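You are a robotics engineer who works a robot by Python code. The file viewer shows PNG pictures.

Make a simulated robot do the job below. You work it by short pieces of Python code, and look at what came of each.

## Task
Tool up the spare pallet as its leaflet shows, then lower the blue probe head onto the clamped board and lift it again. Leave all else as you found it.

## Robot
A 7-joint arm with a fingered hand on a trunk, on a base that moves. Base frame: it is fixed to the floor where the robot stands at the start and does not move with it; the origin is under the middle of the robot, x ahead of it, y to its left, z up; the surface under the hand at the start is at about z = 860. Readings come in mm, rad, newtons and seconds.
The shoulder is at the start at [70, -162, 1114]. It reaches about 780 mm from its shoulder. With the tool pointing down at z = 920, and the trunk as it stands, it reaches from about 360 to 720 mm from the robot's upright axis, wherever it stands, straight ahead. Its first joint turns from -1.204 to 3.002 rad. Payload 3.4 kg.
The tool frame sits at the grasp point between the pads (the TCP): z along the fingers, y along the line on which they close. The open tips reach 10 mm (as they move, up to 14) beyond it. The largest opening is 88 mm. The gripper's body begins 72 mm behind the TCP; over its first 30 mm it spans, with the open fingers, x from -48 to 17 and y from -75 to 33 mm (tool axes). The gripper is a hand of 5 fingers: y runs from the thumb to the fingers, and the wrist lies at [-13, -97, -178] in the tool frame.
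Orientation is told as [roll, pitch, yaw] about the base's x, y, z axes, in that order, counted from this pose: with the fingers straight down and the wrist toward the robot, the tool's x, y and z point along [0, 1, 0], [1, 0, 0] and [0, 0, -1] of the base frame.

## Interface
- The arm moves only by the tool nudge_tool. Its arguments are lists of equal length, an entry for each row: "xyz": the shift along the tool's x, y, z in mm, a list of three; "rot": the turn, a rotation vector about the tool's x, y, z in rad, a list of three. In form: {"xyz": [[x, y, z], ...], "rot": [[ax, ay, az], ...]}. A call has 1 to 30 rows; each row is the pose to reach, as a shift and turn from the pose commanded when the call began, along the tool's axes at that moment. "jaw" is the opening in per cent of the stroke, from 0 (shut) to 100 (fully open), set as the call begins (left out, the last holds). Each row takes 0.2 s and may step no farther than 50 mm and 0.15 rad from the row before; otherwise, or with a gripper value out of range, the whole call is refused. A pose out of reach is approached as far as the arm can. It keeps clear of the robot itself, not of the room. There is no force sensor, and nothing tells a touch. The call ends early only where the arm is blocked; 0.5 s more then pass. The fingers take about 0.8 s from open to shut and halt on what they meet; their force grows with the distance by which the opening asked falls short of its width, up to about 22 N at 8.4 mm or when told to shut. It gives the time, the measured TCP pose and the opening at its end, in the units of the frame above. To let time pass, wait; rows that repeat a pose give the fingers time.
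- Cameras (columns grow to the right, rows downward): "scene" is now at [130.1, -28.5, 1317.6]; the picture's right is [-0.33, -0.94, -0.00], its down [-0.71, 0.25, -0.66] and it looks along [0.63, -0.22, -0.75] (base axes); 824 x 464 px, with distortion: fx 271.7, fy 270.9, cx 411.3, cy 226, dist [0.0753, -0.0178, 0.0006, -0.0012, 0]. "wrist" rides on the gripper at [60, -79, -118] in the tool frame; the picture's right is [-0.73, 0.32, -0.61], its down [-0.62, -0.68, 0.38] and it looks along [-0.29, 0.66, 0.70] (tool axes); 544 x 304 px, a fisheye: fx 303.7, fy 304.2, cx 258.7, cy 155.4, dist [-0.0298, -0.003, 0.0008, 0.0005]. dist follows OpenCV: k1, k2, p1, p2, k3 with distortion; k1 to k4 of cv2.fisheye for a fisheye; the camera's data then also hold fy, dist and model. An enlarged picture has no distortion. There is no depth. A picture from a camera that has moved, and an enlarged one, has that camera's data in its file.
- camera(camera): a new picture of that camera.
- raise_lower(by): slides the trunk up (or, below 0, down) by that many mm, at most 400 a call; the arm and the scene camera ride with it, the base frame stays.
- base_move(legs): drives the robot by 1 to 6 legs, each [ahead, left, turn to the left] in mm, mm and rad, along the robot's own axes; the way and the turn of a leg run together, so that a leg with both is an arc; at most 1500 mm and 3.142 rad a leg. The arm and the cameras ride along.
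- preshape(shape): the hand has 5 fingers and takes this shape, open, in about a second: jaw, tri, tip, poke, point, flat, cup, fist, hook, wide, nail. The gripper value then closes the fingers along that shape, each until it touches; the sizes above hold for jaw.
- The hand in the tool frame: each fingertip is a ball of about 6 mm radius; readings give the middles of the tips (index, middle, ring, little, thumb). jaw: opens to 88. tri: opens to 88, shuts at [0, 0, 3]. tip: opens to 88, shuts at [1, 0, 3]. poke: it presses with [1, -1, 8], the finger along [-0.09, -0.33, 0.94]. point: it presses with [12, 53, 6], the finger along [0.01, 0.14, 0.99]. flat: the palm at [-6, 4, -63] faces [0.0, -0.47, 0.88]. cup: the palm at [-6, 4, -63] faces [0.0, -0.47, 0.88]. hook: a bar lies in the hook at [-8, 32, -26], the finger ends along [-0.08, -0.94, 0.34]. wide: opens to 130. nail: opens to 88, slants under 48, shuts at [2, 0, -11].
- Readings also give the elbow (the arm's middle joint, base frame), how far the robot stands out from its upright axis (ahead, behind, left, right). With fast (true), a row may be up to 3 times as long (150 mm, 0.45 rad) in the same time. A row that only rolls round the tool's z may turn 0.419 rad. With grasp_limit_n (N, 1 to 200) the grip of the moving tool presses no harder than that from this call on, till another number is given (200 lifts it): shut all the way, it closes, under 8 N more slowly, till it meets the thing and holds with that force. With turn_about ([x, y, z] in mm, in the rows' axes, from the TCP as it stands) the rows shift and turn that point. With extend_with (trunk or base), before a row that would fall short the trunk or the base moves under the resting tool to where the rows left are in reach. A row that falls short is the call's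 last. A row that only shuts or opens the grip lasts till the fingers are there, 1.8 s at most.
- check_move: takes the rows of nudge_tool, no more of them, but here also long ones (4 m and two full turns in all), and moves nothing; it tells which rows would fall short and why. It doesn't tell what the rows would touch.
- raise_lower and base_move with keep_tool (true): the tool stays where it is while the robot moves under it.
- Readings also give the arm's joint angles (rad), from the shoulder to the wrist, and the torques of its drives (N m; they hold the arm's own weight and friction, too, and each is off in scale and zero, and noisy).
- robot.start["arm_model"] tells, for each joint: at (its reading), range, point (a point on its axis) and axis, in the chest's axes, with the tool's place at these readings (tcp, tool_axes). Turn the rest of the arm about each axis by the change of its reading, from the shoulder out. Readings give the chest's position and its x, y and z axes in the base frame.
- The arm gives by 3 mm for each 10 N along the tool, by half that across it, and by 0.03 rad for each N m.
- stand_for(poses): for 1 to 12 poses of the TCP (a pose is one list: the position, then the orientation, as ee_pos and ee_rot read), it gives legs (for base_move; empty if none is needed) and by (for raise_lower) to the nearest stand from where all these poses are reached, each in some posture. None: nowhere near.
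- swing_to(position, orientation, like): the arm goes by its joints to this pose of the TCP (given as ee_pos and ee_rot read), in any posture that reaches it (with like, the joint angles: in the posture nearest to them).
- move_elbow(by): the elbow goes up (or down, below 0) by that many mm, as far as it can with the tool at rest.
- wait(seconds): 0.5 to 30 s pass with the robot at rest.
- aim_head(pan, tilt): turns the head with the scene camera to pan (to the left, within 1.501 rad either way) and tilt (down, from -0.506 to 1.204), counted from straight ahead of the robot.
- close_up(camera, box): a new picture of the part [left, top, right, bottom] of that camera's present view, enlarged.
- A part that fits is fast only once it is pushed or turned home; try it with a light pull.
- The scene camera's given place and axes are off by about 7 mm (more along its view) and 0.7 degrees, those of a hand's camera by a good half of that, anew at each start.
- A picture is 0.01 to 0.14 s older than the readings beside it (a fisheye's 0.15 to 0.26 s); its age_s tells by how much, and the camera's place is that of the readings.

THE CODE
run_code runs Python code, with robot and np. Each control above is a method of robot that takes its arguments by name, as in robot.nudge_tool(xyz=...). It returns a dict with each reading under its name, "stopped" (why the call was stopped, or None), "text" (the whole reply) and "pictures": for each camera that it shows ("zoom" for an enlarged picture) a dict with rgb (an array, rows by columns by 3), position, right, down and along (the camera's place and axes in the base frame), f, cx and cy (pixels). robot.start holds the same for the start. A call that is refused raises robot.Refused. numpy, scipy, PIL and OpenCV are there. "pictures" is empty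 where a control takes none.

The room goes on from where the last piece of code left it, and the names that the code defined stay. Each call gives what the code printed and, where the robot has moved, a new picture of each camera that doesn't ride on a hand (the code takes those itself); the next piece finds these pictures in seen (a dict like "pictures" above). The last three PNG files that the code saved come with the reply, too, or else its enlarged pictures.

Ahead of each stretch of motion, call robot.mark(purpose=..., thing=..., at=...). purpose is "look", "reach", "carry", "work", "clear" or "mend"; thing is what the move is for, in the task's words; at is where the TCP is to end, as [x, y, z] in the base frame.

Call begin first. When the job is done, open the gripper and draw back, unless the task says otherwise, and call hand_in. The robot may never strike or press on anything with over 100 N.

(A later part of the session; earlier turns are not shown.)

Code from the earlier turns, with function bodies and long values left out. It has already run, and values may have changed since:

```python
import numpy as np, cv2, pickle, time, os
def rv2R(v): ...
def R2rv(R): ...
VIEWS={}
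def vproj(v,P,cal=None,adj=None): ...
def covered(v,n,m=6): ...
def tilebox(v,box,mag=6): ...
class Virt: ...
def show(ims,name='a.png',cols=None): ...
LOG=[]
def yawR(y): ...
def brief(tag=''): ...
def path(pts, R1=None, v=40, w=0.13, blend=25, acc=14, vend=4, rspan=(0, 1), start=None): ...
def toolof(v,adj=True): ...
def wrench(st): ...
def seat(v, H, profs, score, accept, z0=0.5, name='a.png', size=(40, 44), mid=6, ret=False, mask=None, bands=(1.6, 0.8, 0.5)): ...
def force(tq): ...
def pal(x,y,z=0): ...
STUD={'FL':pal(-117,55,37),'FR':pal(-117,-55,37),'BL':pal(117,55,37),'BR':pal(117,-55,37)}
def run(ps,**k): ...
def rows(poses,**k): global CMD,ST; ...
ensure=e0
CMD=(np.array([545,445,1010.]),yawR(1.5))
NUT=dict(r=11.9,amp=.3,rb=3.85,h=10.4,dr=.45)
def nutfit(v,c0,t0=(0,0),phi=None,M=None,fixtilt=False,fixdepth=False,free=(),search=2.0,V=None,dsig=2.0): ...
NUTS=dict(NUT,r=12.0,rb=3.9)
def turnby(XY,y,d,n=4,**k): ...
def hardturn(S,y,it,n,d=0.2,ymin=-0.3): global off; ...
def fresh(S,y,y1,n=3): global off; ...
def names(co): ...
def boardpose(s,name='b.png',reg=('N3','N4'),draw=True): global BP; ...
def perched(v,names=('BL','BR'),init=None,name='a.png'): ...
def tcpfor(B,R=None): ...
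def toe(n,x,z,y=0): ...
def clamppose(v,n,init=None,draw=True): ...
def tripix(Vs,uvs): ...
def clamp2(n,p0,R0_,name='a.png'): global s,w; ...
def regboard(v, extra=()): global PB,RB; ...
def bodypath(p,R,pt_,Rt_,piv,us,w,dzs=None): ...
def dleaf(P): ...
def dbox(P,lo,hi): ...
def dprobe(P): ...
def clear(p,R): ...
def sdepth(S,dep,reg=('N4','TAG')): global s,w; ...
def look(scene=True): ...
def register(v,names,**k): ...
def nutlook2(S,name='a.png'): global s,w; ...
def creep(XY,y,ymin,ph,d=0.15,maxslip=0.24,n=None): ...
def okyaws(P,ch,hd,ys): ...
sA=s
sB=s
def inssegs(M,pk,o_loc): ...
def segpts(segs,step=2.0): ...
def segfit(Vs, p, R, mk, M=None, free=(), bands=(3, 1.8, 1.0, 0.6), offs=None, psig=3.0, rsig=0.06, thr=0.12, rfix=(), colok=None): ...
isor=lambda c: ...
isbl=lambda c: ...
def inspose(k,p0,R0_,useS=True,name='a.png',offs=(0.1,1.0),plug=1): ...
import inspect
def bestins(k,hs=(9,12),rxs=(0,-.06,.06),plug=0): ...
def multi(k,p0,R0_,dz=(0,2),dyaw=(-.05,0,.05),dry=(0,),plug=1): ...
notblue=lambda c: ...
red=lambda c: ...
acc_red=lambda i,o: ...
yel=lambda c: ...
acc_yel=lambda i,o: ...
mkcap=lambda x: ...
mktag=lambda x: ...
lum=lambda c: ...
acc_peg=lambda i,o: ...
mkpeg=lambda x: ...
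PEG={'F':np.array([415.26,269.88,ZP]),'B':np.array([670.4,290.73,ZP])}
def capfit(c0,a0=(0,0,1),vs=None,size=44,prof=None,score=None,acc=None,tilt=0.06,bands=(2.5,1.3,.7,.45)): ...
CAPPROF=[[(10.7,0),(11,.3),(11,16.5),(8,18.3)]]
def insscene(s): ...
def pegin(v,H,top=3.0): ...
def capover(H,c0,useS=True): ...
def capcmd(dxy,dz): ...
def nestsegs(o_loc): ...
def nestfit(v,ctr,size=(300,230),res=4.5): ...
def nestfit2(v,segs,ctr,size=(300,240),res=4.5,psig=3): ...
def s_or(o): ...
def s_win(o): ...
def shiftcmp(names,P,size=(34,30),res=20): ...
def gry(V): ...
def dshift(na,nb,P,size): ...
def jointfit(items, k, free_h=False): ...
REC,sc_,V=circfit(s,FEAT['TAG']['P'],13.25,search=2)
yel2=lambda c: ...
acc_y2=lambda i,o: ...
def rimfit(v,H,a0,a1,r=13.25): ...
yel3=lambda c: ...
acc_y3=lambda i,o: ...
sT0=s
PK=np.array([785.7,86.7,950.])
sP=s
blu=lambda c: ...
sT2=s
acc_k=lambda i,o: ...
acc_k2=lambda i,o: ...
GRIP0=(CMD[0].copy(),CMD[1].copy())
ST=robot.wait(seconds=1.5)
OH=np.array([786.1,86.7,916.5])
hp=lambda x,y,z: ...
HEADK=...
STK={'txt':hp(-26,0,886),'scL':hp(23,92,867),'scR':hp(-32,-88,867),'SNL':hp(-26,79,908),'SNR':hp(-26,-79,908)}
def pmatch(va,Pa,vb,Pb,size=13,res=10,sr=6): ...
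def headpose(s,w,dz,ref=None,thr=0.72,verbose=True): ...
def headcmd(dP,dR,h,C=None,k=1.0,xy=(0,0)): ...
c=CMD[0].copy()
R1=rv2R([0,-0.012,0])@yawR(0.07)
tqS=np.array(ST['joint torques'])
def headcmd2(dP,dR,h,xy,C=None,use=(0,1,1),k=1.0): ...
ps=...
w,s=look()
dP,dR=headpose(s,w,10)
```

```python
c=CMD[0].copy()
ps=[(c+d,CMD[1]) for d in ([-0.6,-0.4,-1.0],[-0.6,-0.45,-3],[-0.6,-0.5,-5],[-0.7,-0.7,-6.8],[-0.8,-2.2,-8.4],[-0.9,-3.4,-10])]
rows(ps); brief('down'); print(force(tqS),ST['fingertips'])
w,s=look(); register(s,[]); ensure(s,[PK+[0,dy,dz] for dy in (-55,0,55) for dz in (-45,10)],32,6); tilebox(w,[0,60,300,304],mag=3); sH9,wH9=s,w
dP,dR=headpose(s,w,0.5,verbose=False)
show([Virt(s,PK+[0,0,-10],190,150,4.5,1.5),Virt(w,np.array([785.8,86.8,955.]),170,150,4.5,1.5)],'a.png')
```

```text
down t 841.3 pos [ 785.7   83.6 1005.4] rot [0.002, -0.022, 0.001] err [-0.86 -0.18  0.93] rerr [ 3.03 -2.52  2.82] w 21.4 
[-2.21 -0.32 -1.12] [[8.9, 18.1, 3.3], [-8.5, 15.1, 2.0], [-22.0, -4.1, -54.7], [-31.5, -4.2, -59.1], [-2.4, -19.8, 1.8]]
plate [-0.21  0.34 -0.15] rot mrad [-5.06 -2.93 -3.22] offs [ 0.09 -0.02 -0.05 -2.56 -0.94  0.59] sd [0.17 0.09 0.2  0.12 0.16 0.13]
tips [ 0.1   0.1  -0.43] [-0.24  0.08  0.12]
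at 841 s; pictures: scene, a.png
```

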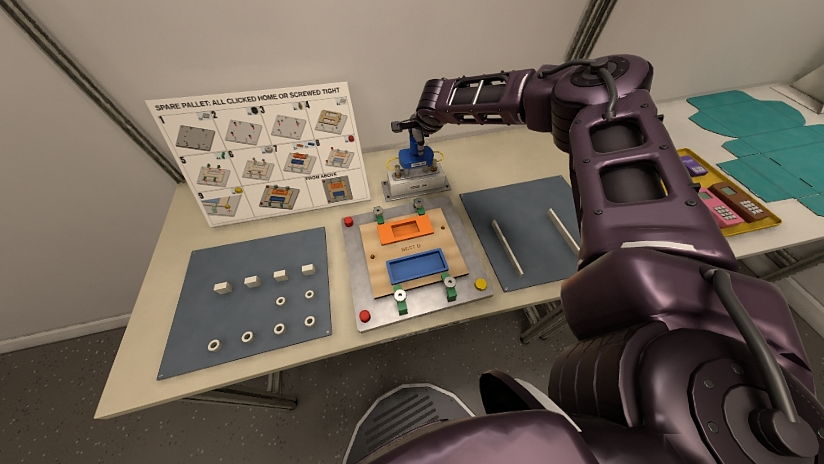

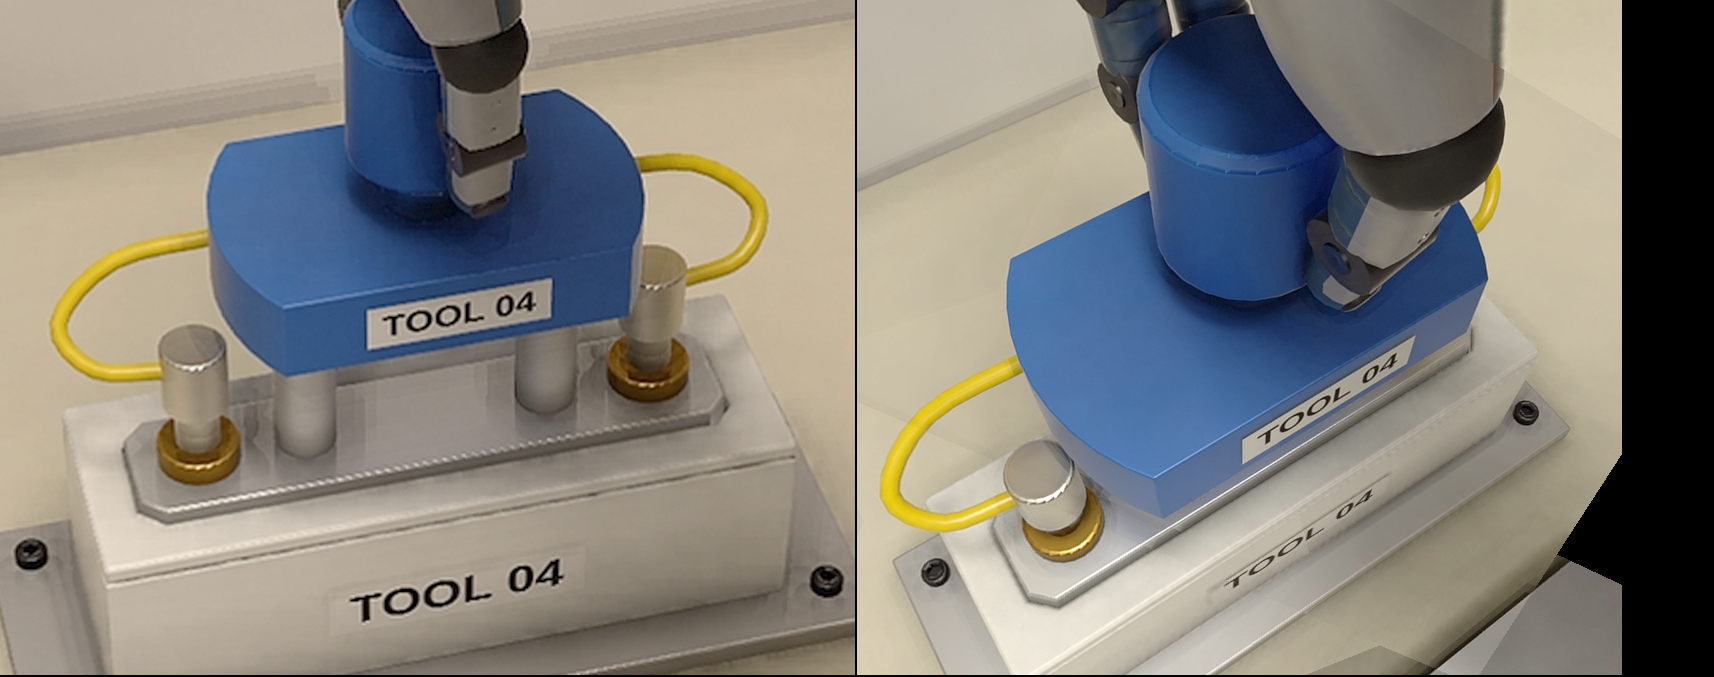

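```python
c=CMD[0].copy(); end=np.array([620.,-70,1090])
robot.mark(purpose='clear',thing='blue probe head',at=[float(x) for x in end])
ps=[(c+[0,0,z],CMD[1]) for z in (0.2,0.6,2)]
ps+=path([[c[0],c[1],1085],end],yawR(0.0),start=ps[-1],blend=22)
run(ps,jaw=100); brief('clear')
w,s=look(); register(s,[]); sE=s
ensure(s,[PK+[0,dy,dz] for dy in (-55,0,55) for dz in (-45,10,60)],32,6)
ensure(s,[pal(x,y,20) for x in (-115,-40,40,115) for y in (-115,-40,40,115)],42,6)
show([Virt(s,pal(40,0,40),430,400,3.6,1.4)],'a.png')
```

```text
clear t 846.4 pos [ 621.7  -69.9 1089. ] rot [0.001, -0.001, 0.002] err [ 1.7  0.1 -1. ] rerr [ 1. -1.  2.] w 84.9
at 846 s; pictures: scene, a.png
```

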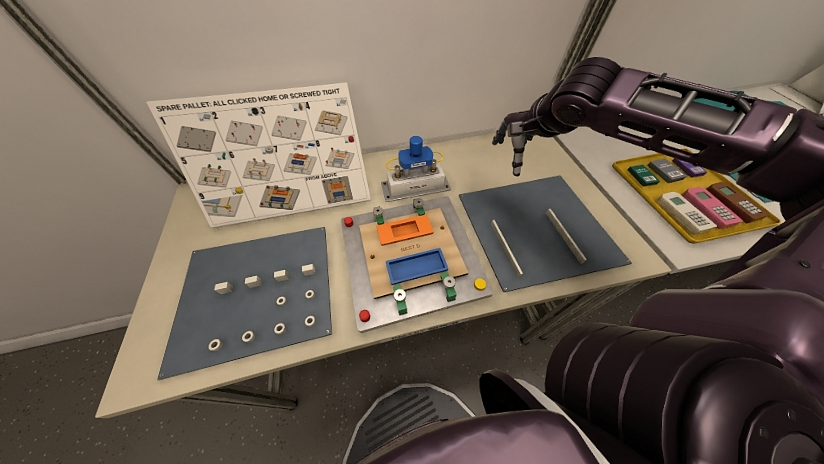

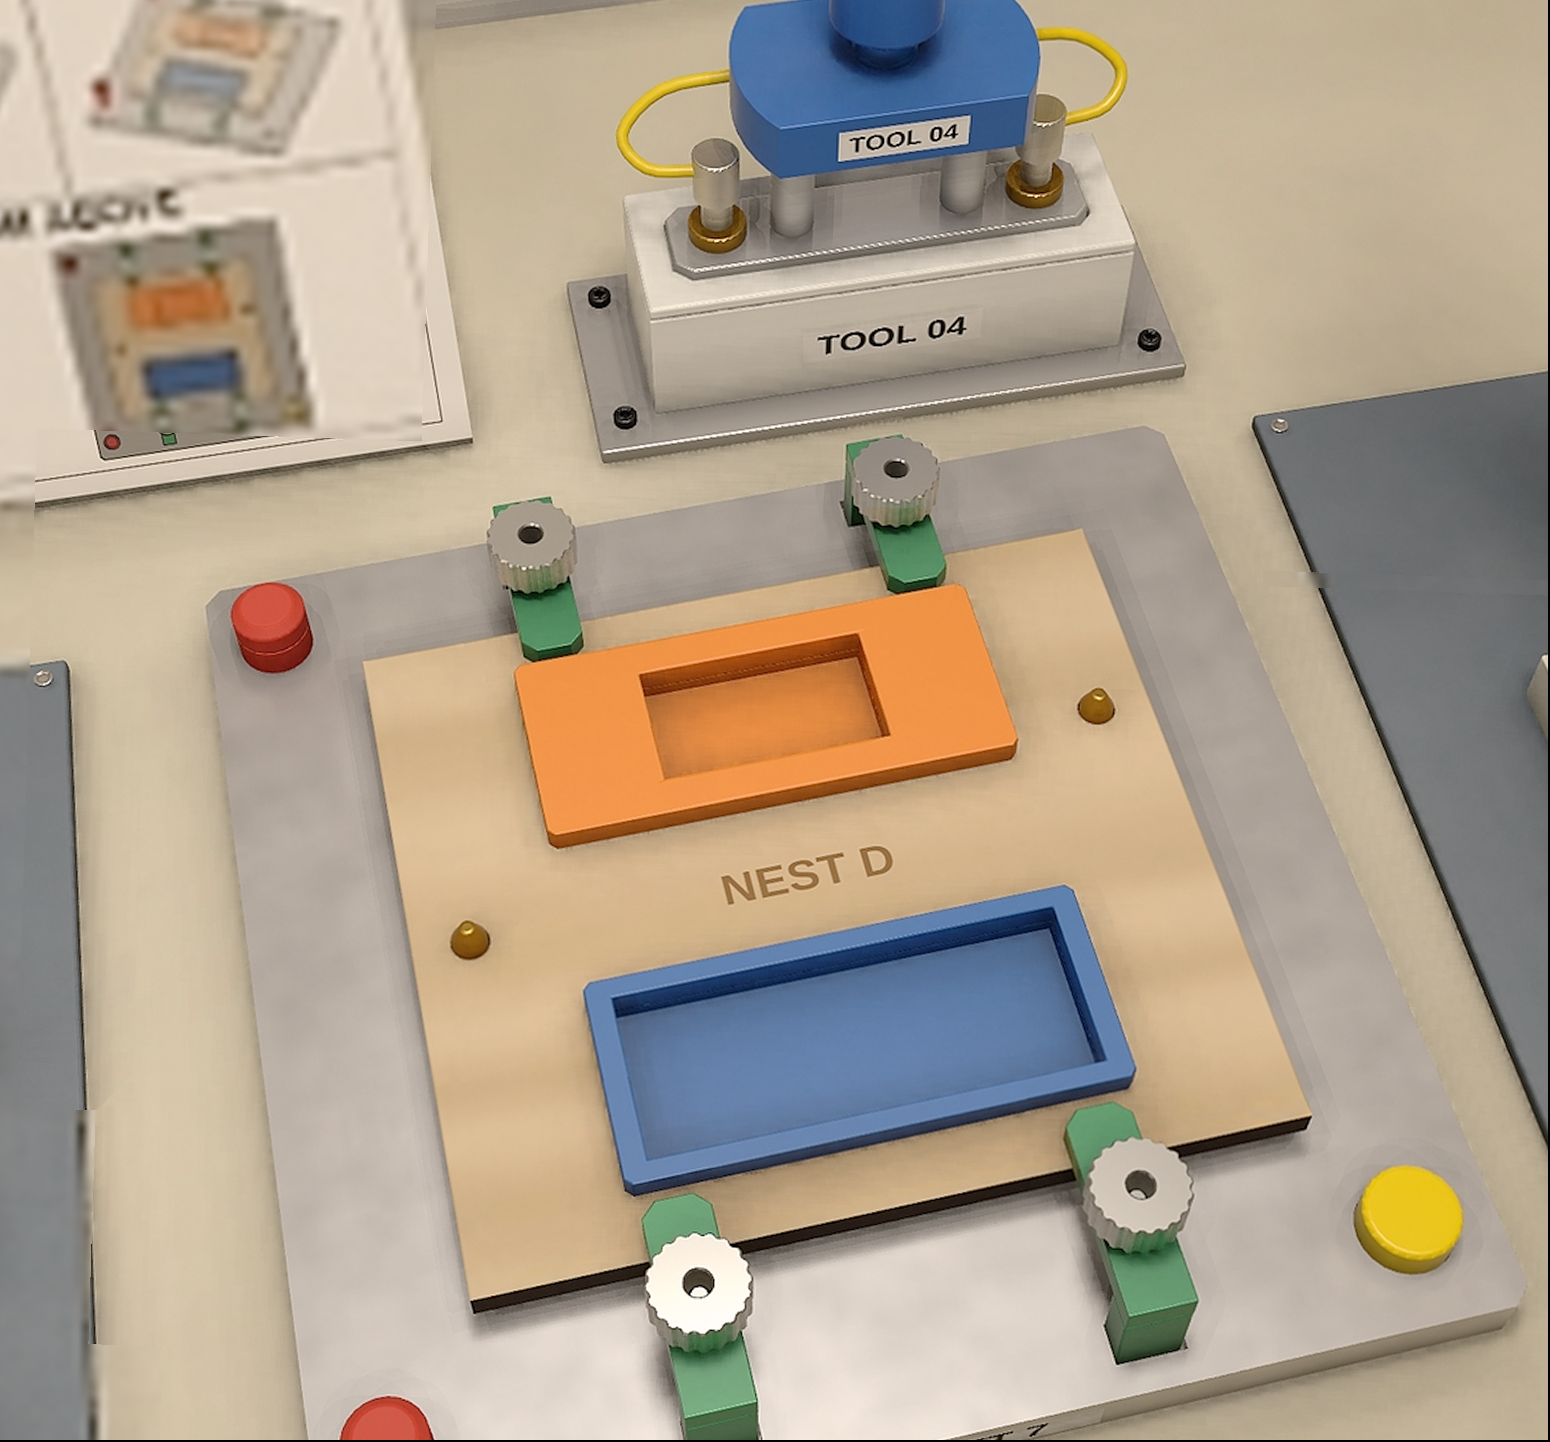

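```python
w,s=look(); register(s,[]); sE=s
NP={k:np.array([*STUD[k][:2],915.]) for k in ('FL','FR','BL','BR')}
ensure(s,list(NP.values()),20,6)
refs=[sB,sA]
show([Virt(v,NP[k],44,50,10,1.5) for v in (sB,s) for k in NP],'a.png',cols=4)
for k in 'FB': seat(s,PEG[k],CAPPROF,red,acc_red,z0=.6,name=None,mid=8)
ensure(s,[REC+[0,0,5]],20,6)
print('tag vs after press',pmatch(sT2,REC+[0,0,10],s,REC+[0,0,10],size=20)[1]-160+0.5,'vs before',pmatch(sT0,REC+[8,-5,10],s,REC+[8,-5,10],size=14)[1]-130+.5)
ensure(s,[PK+[0,dy,dz] for dy in (-55,0,55) for dz in (-45,10)],32,6)
for k in ('lab1','BL','BR','txt'):
    P={**HEADK,**STK}[k]; B,uv,c_=pmatch(sP,P,s,P); print(k,(uv-B.pix(P[None])[0])/10,round(c_,2))
```

```text
s283 height over H -0.11  sideways 0.05
s283 height over H 0.72  sideways 0.17
tag vs after press [ 0.37 -0.75] vs before [0.99 4.44]
lab1 [-0.3   0.47] 0.97
BL [-0.37  0.52] 0.92
BR [-0.3   0.56] 0.9
txt [0.06 0.06] 0.97
at 846 s; pictures: a.png
```

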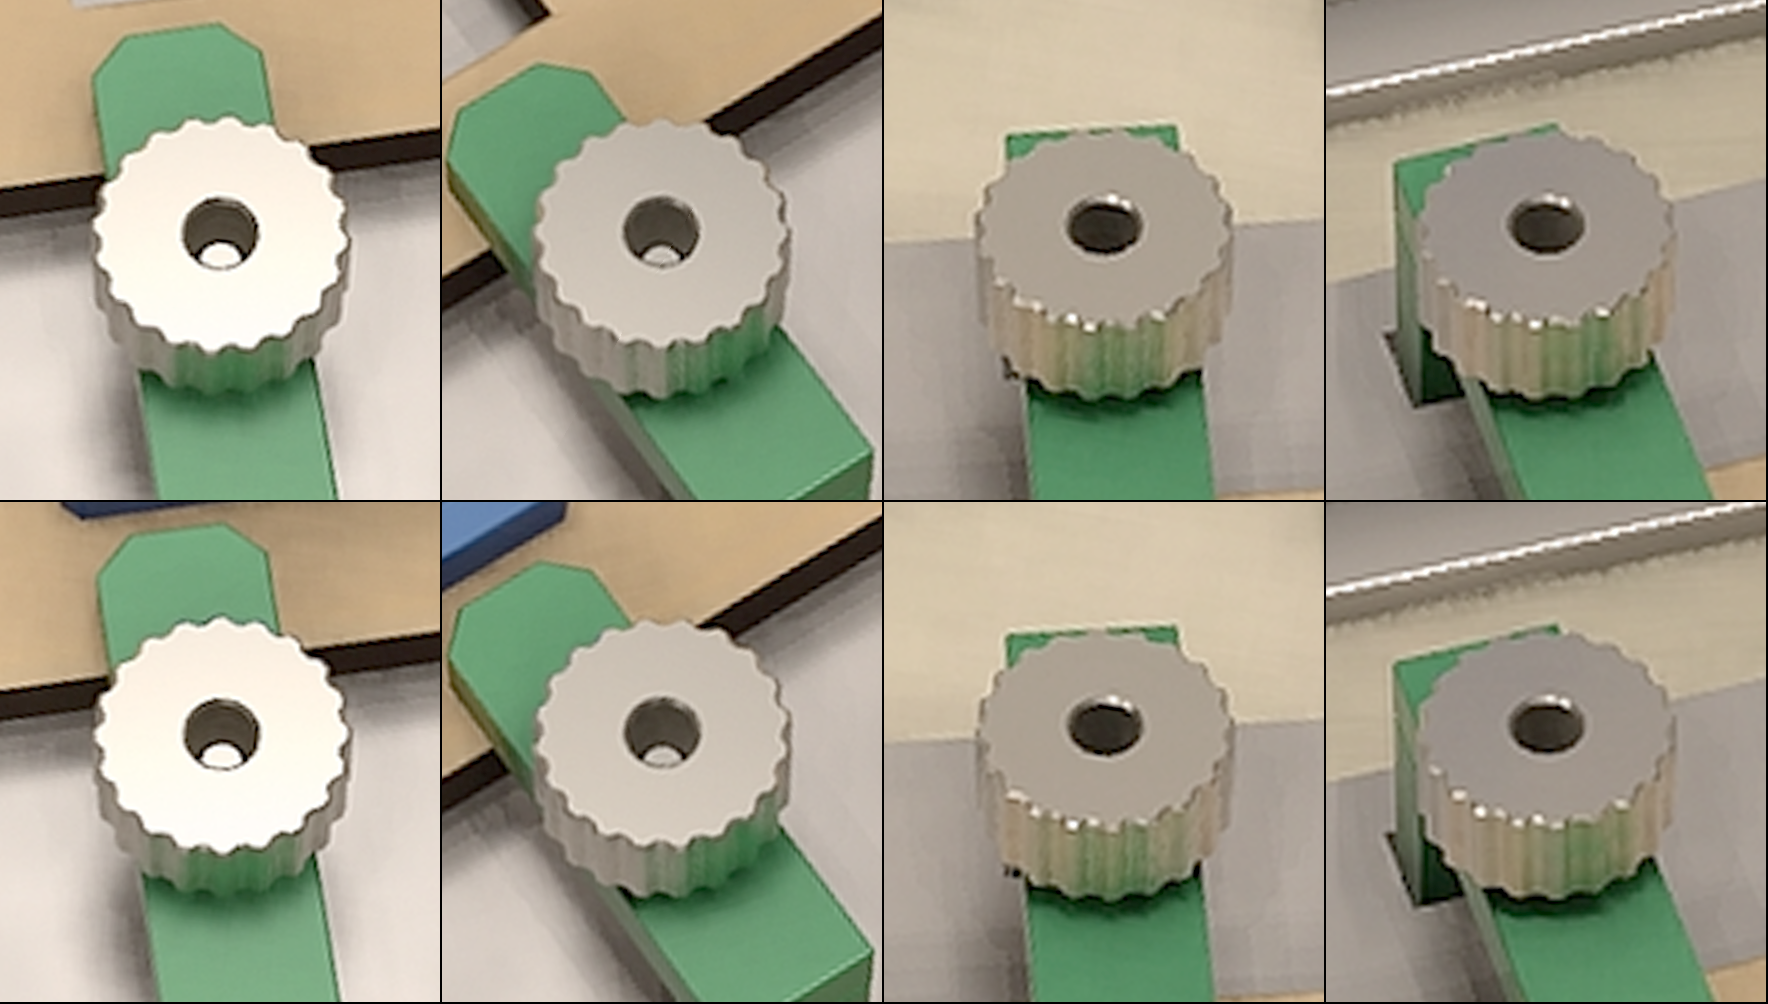

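```python
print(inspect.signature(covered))
import time; t0=time.time()
def nutphi(v,k):
    c0=np.array([*STUD[k][:2],919.]); res=16 if v['cam']=='wrist' else 12
    V=Virt(v,c0-[0,0,3],42,40,res,1.5)
    return nutfit(v,c0,M=NUTS if v['cam']=='scene' else NUT,fixdepth=True,fixtilt=True,V=V,search=2.4 if v['cam']=='wrist' else .8)
def sharp(v,P):
    try: return covered(v,P) if len(inspect.signature(covered).parameters)==2 else covered(v,P,2)
    except Exception as e: return str(e)
print(sharp(sB,NP['FL']), sharp(VIEWS['s247'],NP['FL']))
```

```text
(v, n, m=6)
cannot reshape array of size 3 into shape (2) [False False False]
at 846 s; pictures: none, as the robot has not moved
```

```python
def sharpv(v,P):
    n=vproj(v,np.array([P+d for d in ([0,0,0],[12,0,0],[-12,0,0],[0,12,0],[0,-12,0])])); return bool(np.all(covered(v,n,0)))
names_=[n for n in VIEWS if n[1:].isdigit() and int(n[1:])>=224]
RES={k:[] for k in NP}
for n in names_:
    v=VIEWS[n]
    for k in NP:
        try: ok=sharpv(v,NP[k]+[0,0,4])
        except Exception as e: ok=False
        if ok:
            if v['cam']=='scene' and not np.any(v['adj']): register(v,[])
            a=nutphi(v,k); RES[k].append((v['st']['t'],n,round(a['phi'],3),int(a['sc'])))
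for k in RES: print(k,RES[k])
```

```text
FL [(715.0, 'w224', np.float64(0.0), 457), (715.7, 'w225', np.float64(0.257), 367), (716.6, 'w226', np.float64(0.157), 494), (721.2, 's227', np.float64(0.174), 649), (723.2, 's229', np.float64(0.176), 644), (752.5, 'w240', np.float64(0.197), 351), (752.5, 's240', np.float64(0.196), 648), (753.5, 'w241', np.float64(0.031), 371), (753.5, 's241', np.float64(0.195), 586), (754.9, 'w242', np.float64(0.19), 356), (754.9, 's242', np.float64(0.196), 577), (756.0, 'w243', np.float64(0.2), 383), (756.0, 's243', np.float64(0.2), 561), (757.5, 'w244', np.float64(0.196), 329), (757.5, 's244', np.float64(0.198), 651), (759.4, 'w245', np.float64(0.202), 331), (759.4, 's245', np.float64(0.196), 572), (762.7, 's246', np.float64(0.197), 653), (780.2, 'w254', np.float64(0.207), 560), (780.2, 's254', np.float64(0.279), 187), (781.7, 's255', np.float64(0.015), 198), (783.4, 's256', np.float64(0.134), 236), (784.4, 's257', np.float64(0.286), 231), (787.9, 's258', np.float64(0.178), 208), (790.0, 's259', np.float64(0.171), 180), (793.8, 's260', np.float64(0.313), 194), (794.8, 's261', np.float64(0.259), 189), (846.4, 's282', np.float64(0.265), 654), (846.4, 's283', np.float64(0.264), 648)]
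FR [(721.2, 's227', np.float64(0.122), 497), (723.2, 's229', np.float64(0.12), 630), (733.5, 's232', np.float64(0.119), 560), (734.9, 's233', np.float64(0.138), 650), (736.0, 's234', np.float64(0.162), 655), (736.7, 's235', np.float64(0.163), 649), (738.0, 's236', np.float64(0.171), 646), (742.7, 's237', np.float64(0.171), 646), (752.5, 's240', np.float64(0.189), 322), (753.5, 's241', np.float64(0.22), 255), (754.9, 's242', np.float64(0.156), 234), (756.0, 's243', np.float64(0.113), 214), (757.5, 's244', np.float64(0.203), 389), (759.4, 's245', np.float64(0.13), 204), (762.7, 's246', np.float64(0.197), 528), (794.8, 's261', np.float64(0.24), 288), (805.5, 's264', np.float64(0.241), 647), (806.8, 's265', np.float64(0.239), 659), (807.7, 's266', np.float64(0.244), 653), (808.9, 's267', np.float64(0.255), 647), (812.8, 's268', np.float64(0.267), 645), (818.5, 's269', np.float64(0.264), 652), (825.9, 's273', np.float64(0.272), 553), (827.2, 's274', np.float64(0.271), 527), (828.1, 's275', np.float64(0.267), 525), (846.4, 's282', np.float64(0.268), 641), (846.4, 's283', np.float64(0.268), 643)]
BL [(721.2, 's227', np.float64(0.215), 539), (723.2, 's229', np.float64(0.213), 537), (733.5, 'w232', np.float64(0.218), 352), (733.5, 's232', np.float64(0.215), 528), (734.9, 'w233', np.float64(0.225), 346), (734.9, 's233', np.float64(0.226), 546), (736.0, 'w234', np.float64(0.238), 343), (736.0, 's234', np.float64(0.239), 544), (736.7, 'w235', np.float64(0.238), 330), (736.7, 's235', np.float64(0.24), 538), (738.0, 'w236', np.float64(0.242), 354), (738.0, 's236', np.float64(0.247), 525), (742.7, 'w237', np.float64(0.244), 333), (742.7, 's237', np.float64(0.244), 538), (752.5, 'w240', np.float64(0.263), 401), (752.5, 's240', np.float64(0.257), 523), (753.5, 'w241', np.float64(0.262),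 351), (753.5, 's241', np.float64(0.26), 539), (754.9, 'w242', np.float64(0.257), 402), (754.9, 's242', np.float64(0.257), 514), (756.0, 'w243', np.float64(0.248), 397), (756.0, 's243', np.float64(0.258), 516), (757.5, 'w244', np.float64(0.265), 412), (759.4, 'w245', np.float64(0.259), 392), (759.4, 's245', np.float64(0.258), 531), (762.7, 's246', np.float64(0.271), 502), (767.6, 'w248', np.float64(0.277), 440), (767.6, 's248', np.float64(0.273), 544), (769.2, 's249', np.float64(0.296), 491), (770.2, 's250', np.float64(0.309), 429), (771.4, 's251', np.float64(0.08), 353), (772.2, 's252', np.float64(0.306), 443), (780.2, 'w254', np.float64(0.021), 169), (784.4, 's257', np.float64(0.025), 534), (790.0, 's259', np.float64(0.033), 523), (812.8, 's268', np.float64(0.067), 422), (825.9, 's273', np.float64(0.088), 271), (827.2, 's274', np.float64(0.027), 164), (828.1, 's275', np.float64(0.024), 184), (846.4, 's282', np.float64(0.066), 538), (846.4, 's283', np.float64(0.074), 543)]
BR [(721.2, 's227', np.float64(0.308), 471), (723.2, 's229', np.float64(0.313), 514), (733.5, 'w232', np.float64(0.17), 80), (733.5, 's232', np.float64(0.009), 168), (734.9, 'w233', np.float64(0.003), 157), (734.9, 's233', np.float64(0.067), 119), (736.0, 'w234', np.float64(0.266), 160), (736.0, 's234', np.float64(0.031), 133), (736.7, 'w235', np.float64(0.208), 154), (736.7, 's235', np.float64(0.047), 158), (738.0, 's236', np.float64(0.041), 184), (742.7, 'w237', np.float64(0.196), 165), (742.7, 's237', np.float64(0.148), 231), (752.5, 'w240', np.float64(0.038), 53), (753.5, 'w241', np.float64(0.091), 51), (754.9, 'w242', np.float64(0.232), 63), (756.0, 'w243', np.float64(0.039), 61), (762.7, 's246', np.float64(0.197), 147), (767.6, 'w248', np.float64(0.07), 408), (780.2, 'w254', np.float64(0.061), 97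), (812.8, 's268', np.float64(0.169), 496), (818.5, 'w269', np.float64(0.17), 446), (818.5, 's269', np.float64(0.17), 446), (820.8, 'w270', np.float64(0.178), 475), (820.8, 's270', np.float64(0.164), 456), (821.8, 'w271', np.float64(0.174), 429), (821.8, 's271', np.float64(0.166), 459), (822.9, 'w272', np.float64(0.188), 362), (822.9, 's272', np.float64(0.168), 488), (825.9, 's273', np.float64(0.25), 246), (827.2, 's274', np.float64(0.168), 237), (828.1, 's275', np.float64(0.237), 217), (833.9, 'w276', np.float64(0.177), 426), (833.9, 's276', np.float64(0.174), 485), (835.6, 'w277', np.float64(0.175), 599), (835.6, 's277', np.float64(0.165), 465), (837.1, 'w278', np.float64(0.173), 429), (837.1, 's278', np.float64(0.17), 485), (838.0, 'w279', np.float64(0.175), 622), (838.0, 's279', np.float64(0.168), 485), (839.7, 'w280', np.float64(0.176), 645), (839.7, 's280', np.float64(0.168), 459), (841.3, 'w281', np.float64(0.177), 500), (841.3, 's281', np.float64(0.164), 451), (846.4, 's282', np.float64(0.174), 526), (846.4, 's283', np.float64(0.173), 502)]
at 846 s; pictures: none, as the robot has not moved
```

```python
def yawof(R): return np.arctan2(R[1,1],R[0,1])
rowsL=[]
for C,S_ in LOG:
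    if S_['t']>330 and S_['t']<722:
        p=np.array(S_['ee_pos']); k=min(NP,key=lambda k:np.hypot(*(NP[k][:2]-p[:2]))); d=np.hypot(*(NP[k][:2]-p[:2]))
        rowsL.append((S_['t'],k if d<20 else '-',round(p[2],1),round(float(yawof(C[1])),3),round(S_['ee_rot'][2],3),S_['width'],S_['joint torques'][4:]))
print(len(rowsL))
for r_ in rowsL:
    if r_[0]>585: print(r_)
```

```text
155
(586.8, 'BL', np.float64(918.8), 1.5, 1.499, 16.3, [0.33, -0.16, -0.21])
(588.0, 'BL', np.float64(918.4), 1.28, 1.283, 15.9, [0.02, 0.11, -0.26])
(588.9, 'BL', np.float64(917.8), 1.06, 1.065, 16.3, [-0.33, 0.75, -0.24])
(589.8, 'BL', np.float64(917.8), 0.84, 0.844, 16.3, [-0.33, 0.34, -0.17])
(590.8, 'BL', np.float64(917.7), 0.62, 0.623, 16.1, [-0.41, -0.38, -0.1])
(591.9, 'BL', np.float64(917.2), 0.4, 0.408, 15.0, [-0.53, -0.89, -0.08])
(593.1, 'BL', np.float64(918.7), 0.18, 0.187, 15.1, [-0.25, -0.41, -0.07])
(594.2, 'BL', np.float64(918.4), -0.04, -0.035, 15.4, [-0.03, 0.38, 0.03])
(599.2, '-', np.float64(877.8), 1.1, 1.099, 42.0, [-0.13, 0.43, -0.15])
(601.0, '-', np.float64(877.8), 1.1, 1.099, 18.5, [-0.04, 0.29, -0.18])
(605.5, 'BR', np.float64(927.7), 1.72, 1.722, 18.1, [0.34, -0.33, -0.21])
(606.8, 'BR', np.float64(921.5), 1.68, 1.677, 18.2, [-0.24, 0.19, -0.32])
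(611.3, 'BR', np.float64(922.4), -1.82, -1.821, 18.4, [0.03, 0.11, -0.25])
(615.0, 'BR', np.float64(921.6), 1.7, 1.7, 41.7, [0.28, -0.37, -0.17])
(616.8, 'BR', np.float64(921.8), 1.7, 1.702, 18.2, [0.25, -0.42, -0.21])
(621.2, 'BR', np.float64(921.9), -1.82, -1.82, 18.2, [-0.91, -0.45, -0.01])
(625.8, 'BR', np.float64(920.6), 1.7, 1.7, 41.5, [0.3, -0.28, -0.17])
(627.2, 'BR', np.float64(920.2), 1.7, 1.701, 18.3, [0.15, -0.38, -0.19])
(631.6, 'BR', np.float64(920.2), -1.82, -1.817, 17.2, [-1.08, 0.07, 0.03])
(636.3, 'BR', np.float64(920.8), 1.7, 1.702, 41.7, [0.3, -0.38, -0.22])
(638.0, 'BR', np.float64(920.7), 1.7, 1.703, 21.3, [0.3, -0.45, -0.19])
(642.6, 'BR', np.float64(919.5), -1.82, -1.813, 19.6, [-1.49, -0.23, 0.03])
(647.1, 'BR', np.float64(920.4), 1.7, 1.697, 41.6, [0.28, -0.24, -0.16])
(648.7, 'BR', np.float64(920.6), 1.7, 1.695, 20.1, [0.33, -0.38, -0.16])
(653.1, 'BR', np.float64(920.5), -1.82, -1.825, 18.8, [-0.28, -0.39, -0.14])
(657.7, 'BR', np.float64(919.6), 1.7, 1.702, 41.1, [0.28, -0.27, -0.15])
(659.5, 'BR', np.float64(919.3), 1.7, 1.698, 18.2, [0.21, -0.25, -0.16])
(663.9, 'BR', np.float64(919.1), -1.82, -1.82, 18.9, [-0.79, -0.35, -0.06])
(668.5, 'BR', np.float64(919.1), 1.7, 1.699, 41.3, [0.29, -0.29, -0.16])
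(669.8, 'BR', np.float64(917.6), 1.7, 1.699, 18.4, [0.25, -0.34, -0.23])
(674.4, 'BR', np.float64(919.8), -1.82, -1.824, 17.3, [-0.51, -0.21, -0.18])
(679.2, 'BR', np.float64(917.2), 1.7, 1.7, 41.5, [0.27, -0.42, -0.16])
(680.5, 'BR', np.float64(916.9), 1.7, 1.699, 19.0, [0.33, -0.23, -0.22])
(681.9, 'BR', np.float64(917.3), 0.9, 0.9, 17.2, [0.33, -0.06, -0.08])
(683.0, 'BR', np.float64(917.2), 0.68, 0.679, 15.9, [0.32, 0.0, -0.13])
(684.2, 'BR', np.float64(917.1), 0.46, 0.464, 15.4, [0.07, 0.44, -0.19])
(685.3, 'BR', np.float64(917.2), 0.24, 0.243, 15.5, [-0.15, 0.39, -0.15])
(686.3, 'BR', np.float64(917.4), 0.02, 0.021, 14.4, [-0.58, -0.03, -0.08])
(687.4, 'BR', np.float64(917.3), -0.2, -0.198, 14.7, [-0.63, -0.4, -0.1])
(688.5, 'BR', np.float64(917.1), -0.42, -0.418, 15.2, [-0.66, -0.25, -0.02])
(689.9, 'BR', np.float64(917.0), -0.64, -0.636, 15.1, [-0.39, -0.58, -0.07])
(691.0, 'BR', np.float64(916.6), -0.86, -0.859, 15.1, [-0.08, -1.24, -0.18])
(692.2, 'BR', np.float64(917.6), -1.08, -1.084, 12.4, [1.27, -1.9, -0.52])
(698.8, 'FR', np.float64(917.7), -2.983, -2.984, 41.3, [0.22, -0.57, -0.19])
(700.5, 'FR', np.float64(917.0), -2.983, -2.984, 16.8, [-0.01, -0.42, -0.21])
(701.7, 'FR', np.float64(918.8), 3.08, 3.078, 17.6, [0.45, -0.54, -0.22])
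(702.8, 'FR', np.float64(918.7), 2.86, 2.858, 16.9, [0.3, -0.3, -0.23])
(703.9, 'FR', np.float64(918.7), 2.64, 2.644, 15.9, [0.44, -0.49, -0.08])
(704.8, 'FR', np.float64(918.7), 2.42, 2.425, 15.9, [0.57, -0.63, -0.03])
(705.8, 'FR', np.float64(918.7), 2.2, 2.198, 15.9, [0.24, -0.73, 0.04])
(706.7, 'FR', np.float64(918.7), 1.98, 1.981, 15.9, [0.31, -0.5, 0.04])
(707.6, 'FR', np.float64(918.6), 1.76, 1.769, 15.9, [0.64, -0.27, 0.12])
(708.7, 'FR', np.float64(916.9), 1.54, 1.538, 11.8, [-0.93, 0.61, -0.44])
(712.3, 'FL', np.float64(917.9), 2.5, 2.497, 42.2, [0.24, -0.19, -0.16])
(714.1, 'FL', np.float64(918.0), 2.5, 2.495, 16.4, [0.55, -0.57, -0.16])
(715.0, 'FL', np.float64(919.6), 2.35, 2.348, 15.3, [0.75, 0.0, -0.22])
(715.7, 'FL', np.float64(918.9), 2.2, 2.208, 15.1, [0.79, 0.18, -0.04])
(716.6, 'FL', np.float64(918.9), 2.05, 2.053, 15.0, [0.72, 0.5, 0.0])
(721.2, '-', np.float64(976.0), 0.35, 0.346, 48.0, [-0.31, -0.01, -0.22])
at 846 s; pictures: none, as the robot has not moved
```

```python
def seq(t0,t1):
    last=None; tot=0; y0=None; q0=None
    for n,v in VIEWS.items():
        if v['cam']!='wrist' or not n[1:].isdigit() or not (t0<=v['st']['t']<=t1) or not v['tiles']: continue
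        pt,Rt=toolof(v); c0=pt+Rt@[0,0.5,-1.8]; V=Virt(v,c0-[0,0,3],42,40,16,1.5); a=nutfit(v,c0,fixdepth=True,fixtilt=True,search=2.4,V=V)
        y=v['st']['ee_rot'][2]; tq_=np.array(v['st']['joint torques']); J=wrench(v['st'])
        if last is None: y0=y; q0=tq_; mv=0
        else:
            dy=(yl-y+np.pi)%(2*np.pi)-np.pi; mv=(last-a['phi']+.05)%(np.pi/10)-.05
            if dy>0.4: mv=dy+((last-a['phi']-dy+np.pi/20)%(np.pi/10)-np.pi/20)
            tot+=mv
        Wr=np.linalg.lstsq(J.T,tq_-q0,rcond=None)[0]
        print(n,v['st']['t'],'yaw %.2f phi %.3f moved %.3f total %.2f sc %d'%(y,a['phi'],mv,tot,a['sc']),'Mz %.2f'%Wr[5],'w',v['st']['width'],'z %.1f'%a['c'][2]); last=a['phi']; yl=y
for t in ((570,595),(680,693),(700,709),(714,717)):
    print(t); seq(*t)
```

```text
(570, 595)
w176 570.5 yaw 2.05 phi 0.265 moved 0.000 total 0.00 sc 521 Mz 0.00 w 41.7 z 920.6
w177 576.0 yaw -0.65 phi 0.109 moved 2.670 total 2.67 sc 441 Mz -0.31 w 17.8 z 918.7
w178 577.0 yaw -0.90 phi 0.185 moved 0.238 total 2.91 sc 470 Mz -0.42 w 17.7 z 919.2
w179 578.0 yaw -1.15 phi 0.259 moved 0.240 total 3.15 sc 459 Mz -0.17 w 17.4 z 920.1
w180 579.0 yaw -1.40 phi 0.050 moved 0.208 total 3.36 sc 462 Mz -0.26 w 17.5 z 919.3
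w181 580.1 yaw -1.65 phi 0.163 moved 0.202 total 3.56 sc 444 Mz -0.40 w 17.5 z 919.5
w182 584.9 yaw 1.50 phi 0.165 moved 3.140 total 6.70 sc 473 Mz -0.12 w 41.7 z 920.4
w183 588.0 yaw 1.28 phi 0.084 moved 0.081 total 6.78 sc 452 Mz 1.08 w 15.9 z 919.7
w184 588.9 yaw 1.06 phi 0.178 moved 0.221 total 7.00 sc 440 Mz 1.76 w 16.3 z 920.0
w185 589.8 yaw 0.84 phi 0.263 moved 0.229 total 7.23 sc 439 Mz 2.97 w 16.3 z 920.4
w186 590.8 yaw 0.62 phi 0.144 moved 0.120 total 7.35 sc 459 Mz -5.04 w 16.1 z 919.6
w187 591.9 yaw 0.41 phi 0.062 moved 0.082 total 7.43 sc 481 Mz -2.81 w 15.0 z 918.5
w188 593.1 yaw 0.19 phi 0.167 moved 0.209 total 7.64 sc 465 Mz -1.11 w 15.1 z 919.2
w189 594.2 yaw -0.04 phi 0.163 moved 0.004 total 7.64 sc 388 Mz -0.29 w 15.4 z 920.0
(680, 693)
w200 681.9 yaw 0.90 phi 0.119 moved 0.000 total 0.00 sc 346 Mz 0.00 w 17.2 z 919.1
w201 683.0 yaw 0.68 phi 0.187 moved 0.245 total 0.25 sc 367 Mz 0.36 w 15.9 z 919.3
w202 684.2 yaw 0.46 phi 0.266 moved 0.235 total 0.48 sc 363 Mz 0.23 w 15.4 z 919.3
w203 685.3 yaw 0.24 phi 0.087 moved 0.179 total 0.66 sc 367 Mz 0.32 w 15.5 z 919.2
w204 686.3 yaw 0.02 phi 0.209 moved 0.193 total 0.85 sc 371 Mz -0.49 w 14.4 z 919.1
w205 687.4 yaw -0.20 phi 0.045 moved 0.163 total 1.02 sc 404 Mz -0.20 w 14.7 z 919.1
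w206 688.5 yaw -0.42 phi 0.146 moved 0.213 total 1.23 sc 426 Mz -0.36 w 15.2 z 919.5
w207 689.9 yaw -0.64 phi 0.022 moved 0.124 total 1.35 sc 419 Mz -0.06 w 15.1 z 918.4
w208 691.0 yaw -0.86 phi 0.260 moved 0.075 total 1.43 sc 467 Mz -0.29 w 15.1 z 920.5
w209 692.2 yaw -1.08 phi 0.217 moved 0.043 total 1.47 sc 239 Mz -0.31 w 12.4 z 919.1
(700, 709)
w213 701.7 yaw 3.08 phi 0.025 moved 0.000 total 0.00 sc 481 Mz 0.00 w 17.6 z 918.6
w214 702.8 yaw 2.86 phi 0.134 moved 0.205 total 0.21 sc 418 Mz -0.08 w 16.9 z 919.4
w215 703.9 yaw 2.64 phi 0.309 moved 0.139 total 0.34 sc 417 Mz -0.41 w 15.9 z 920.0
w216 704.8 yaw 2.42 phi 0.090 moved 0.219 total 0.56 sc 432 Mz -0.69 w 15.9 z 920.1
w217 705.8 yaw 2.20 phi 0.203 moved 0.201 total 0.76 sc 400 Mz -0.93 w 15.9 z 919.7
w218 706.7 yaw 1.98 phi 0.026 moved 0.177 total 0.94 sc 396 Mz -0.96 w 15.9 z 917.9
w219 707.6 yaw 1.77 phi 0.208 moved 0.132 total 1.07 sc 372 Mz -1.55 w 15.9 z 919.6
w220 708.7 yaw 1.54 phi 0.145 moved 0.063 total 1.14 sc 198 Mz -1.63 w 11.8 z 920.7
(714, 717)
w224 715.0 yaw 2.35 phi 0.000 moved 0.000 total 0.00 sc 465 Mz 0.00 w 15.3 z 919.7
w225 715.7 yaw 2.21 phi 0.250 moved 0.064 total 0.06 sc 454 Mz -0.32 w 15.1 z 920.2
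w226 716.6 yaw 2.05 phi 0.155 moved 0.095 total 0.16 sc 462 Mz -0.52 w 15.0 z 918.8
at 846 s; pictures: none, as the robot has not moved
```

Request:
hand_in()

```text
Handed in.
```

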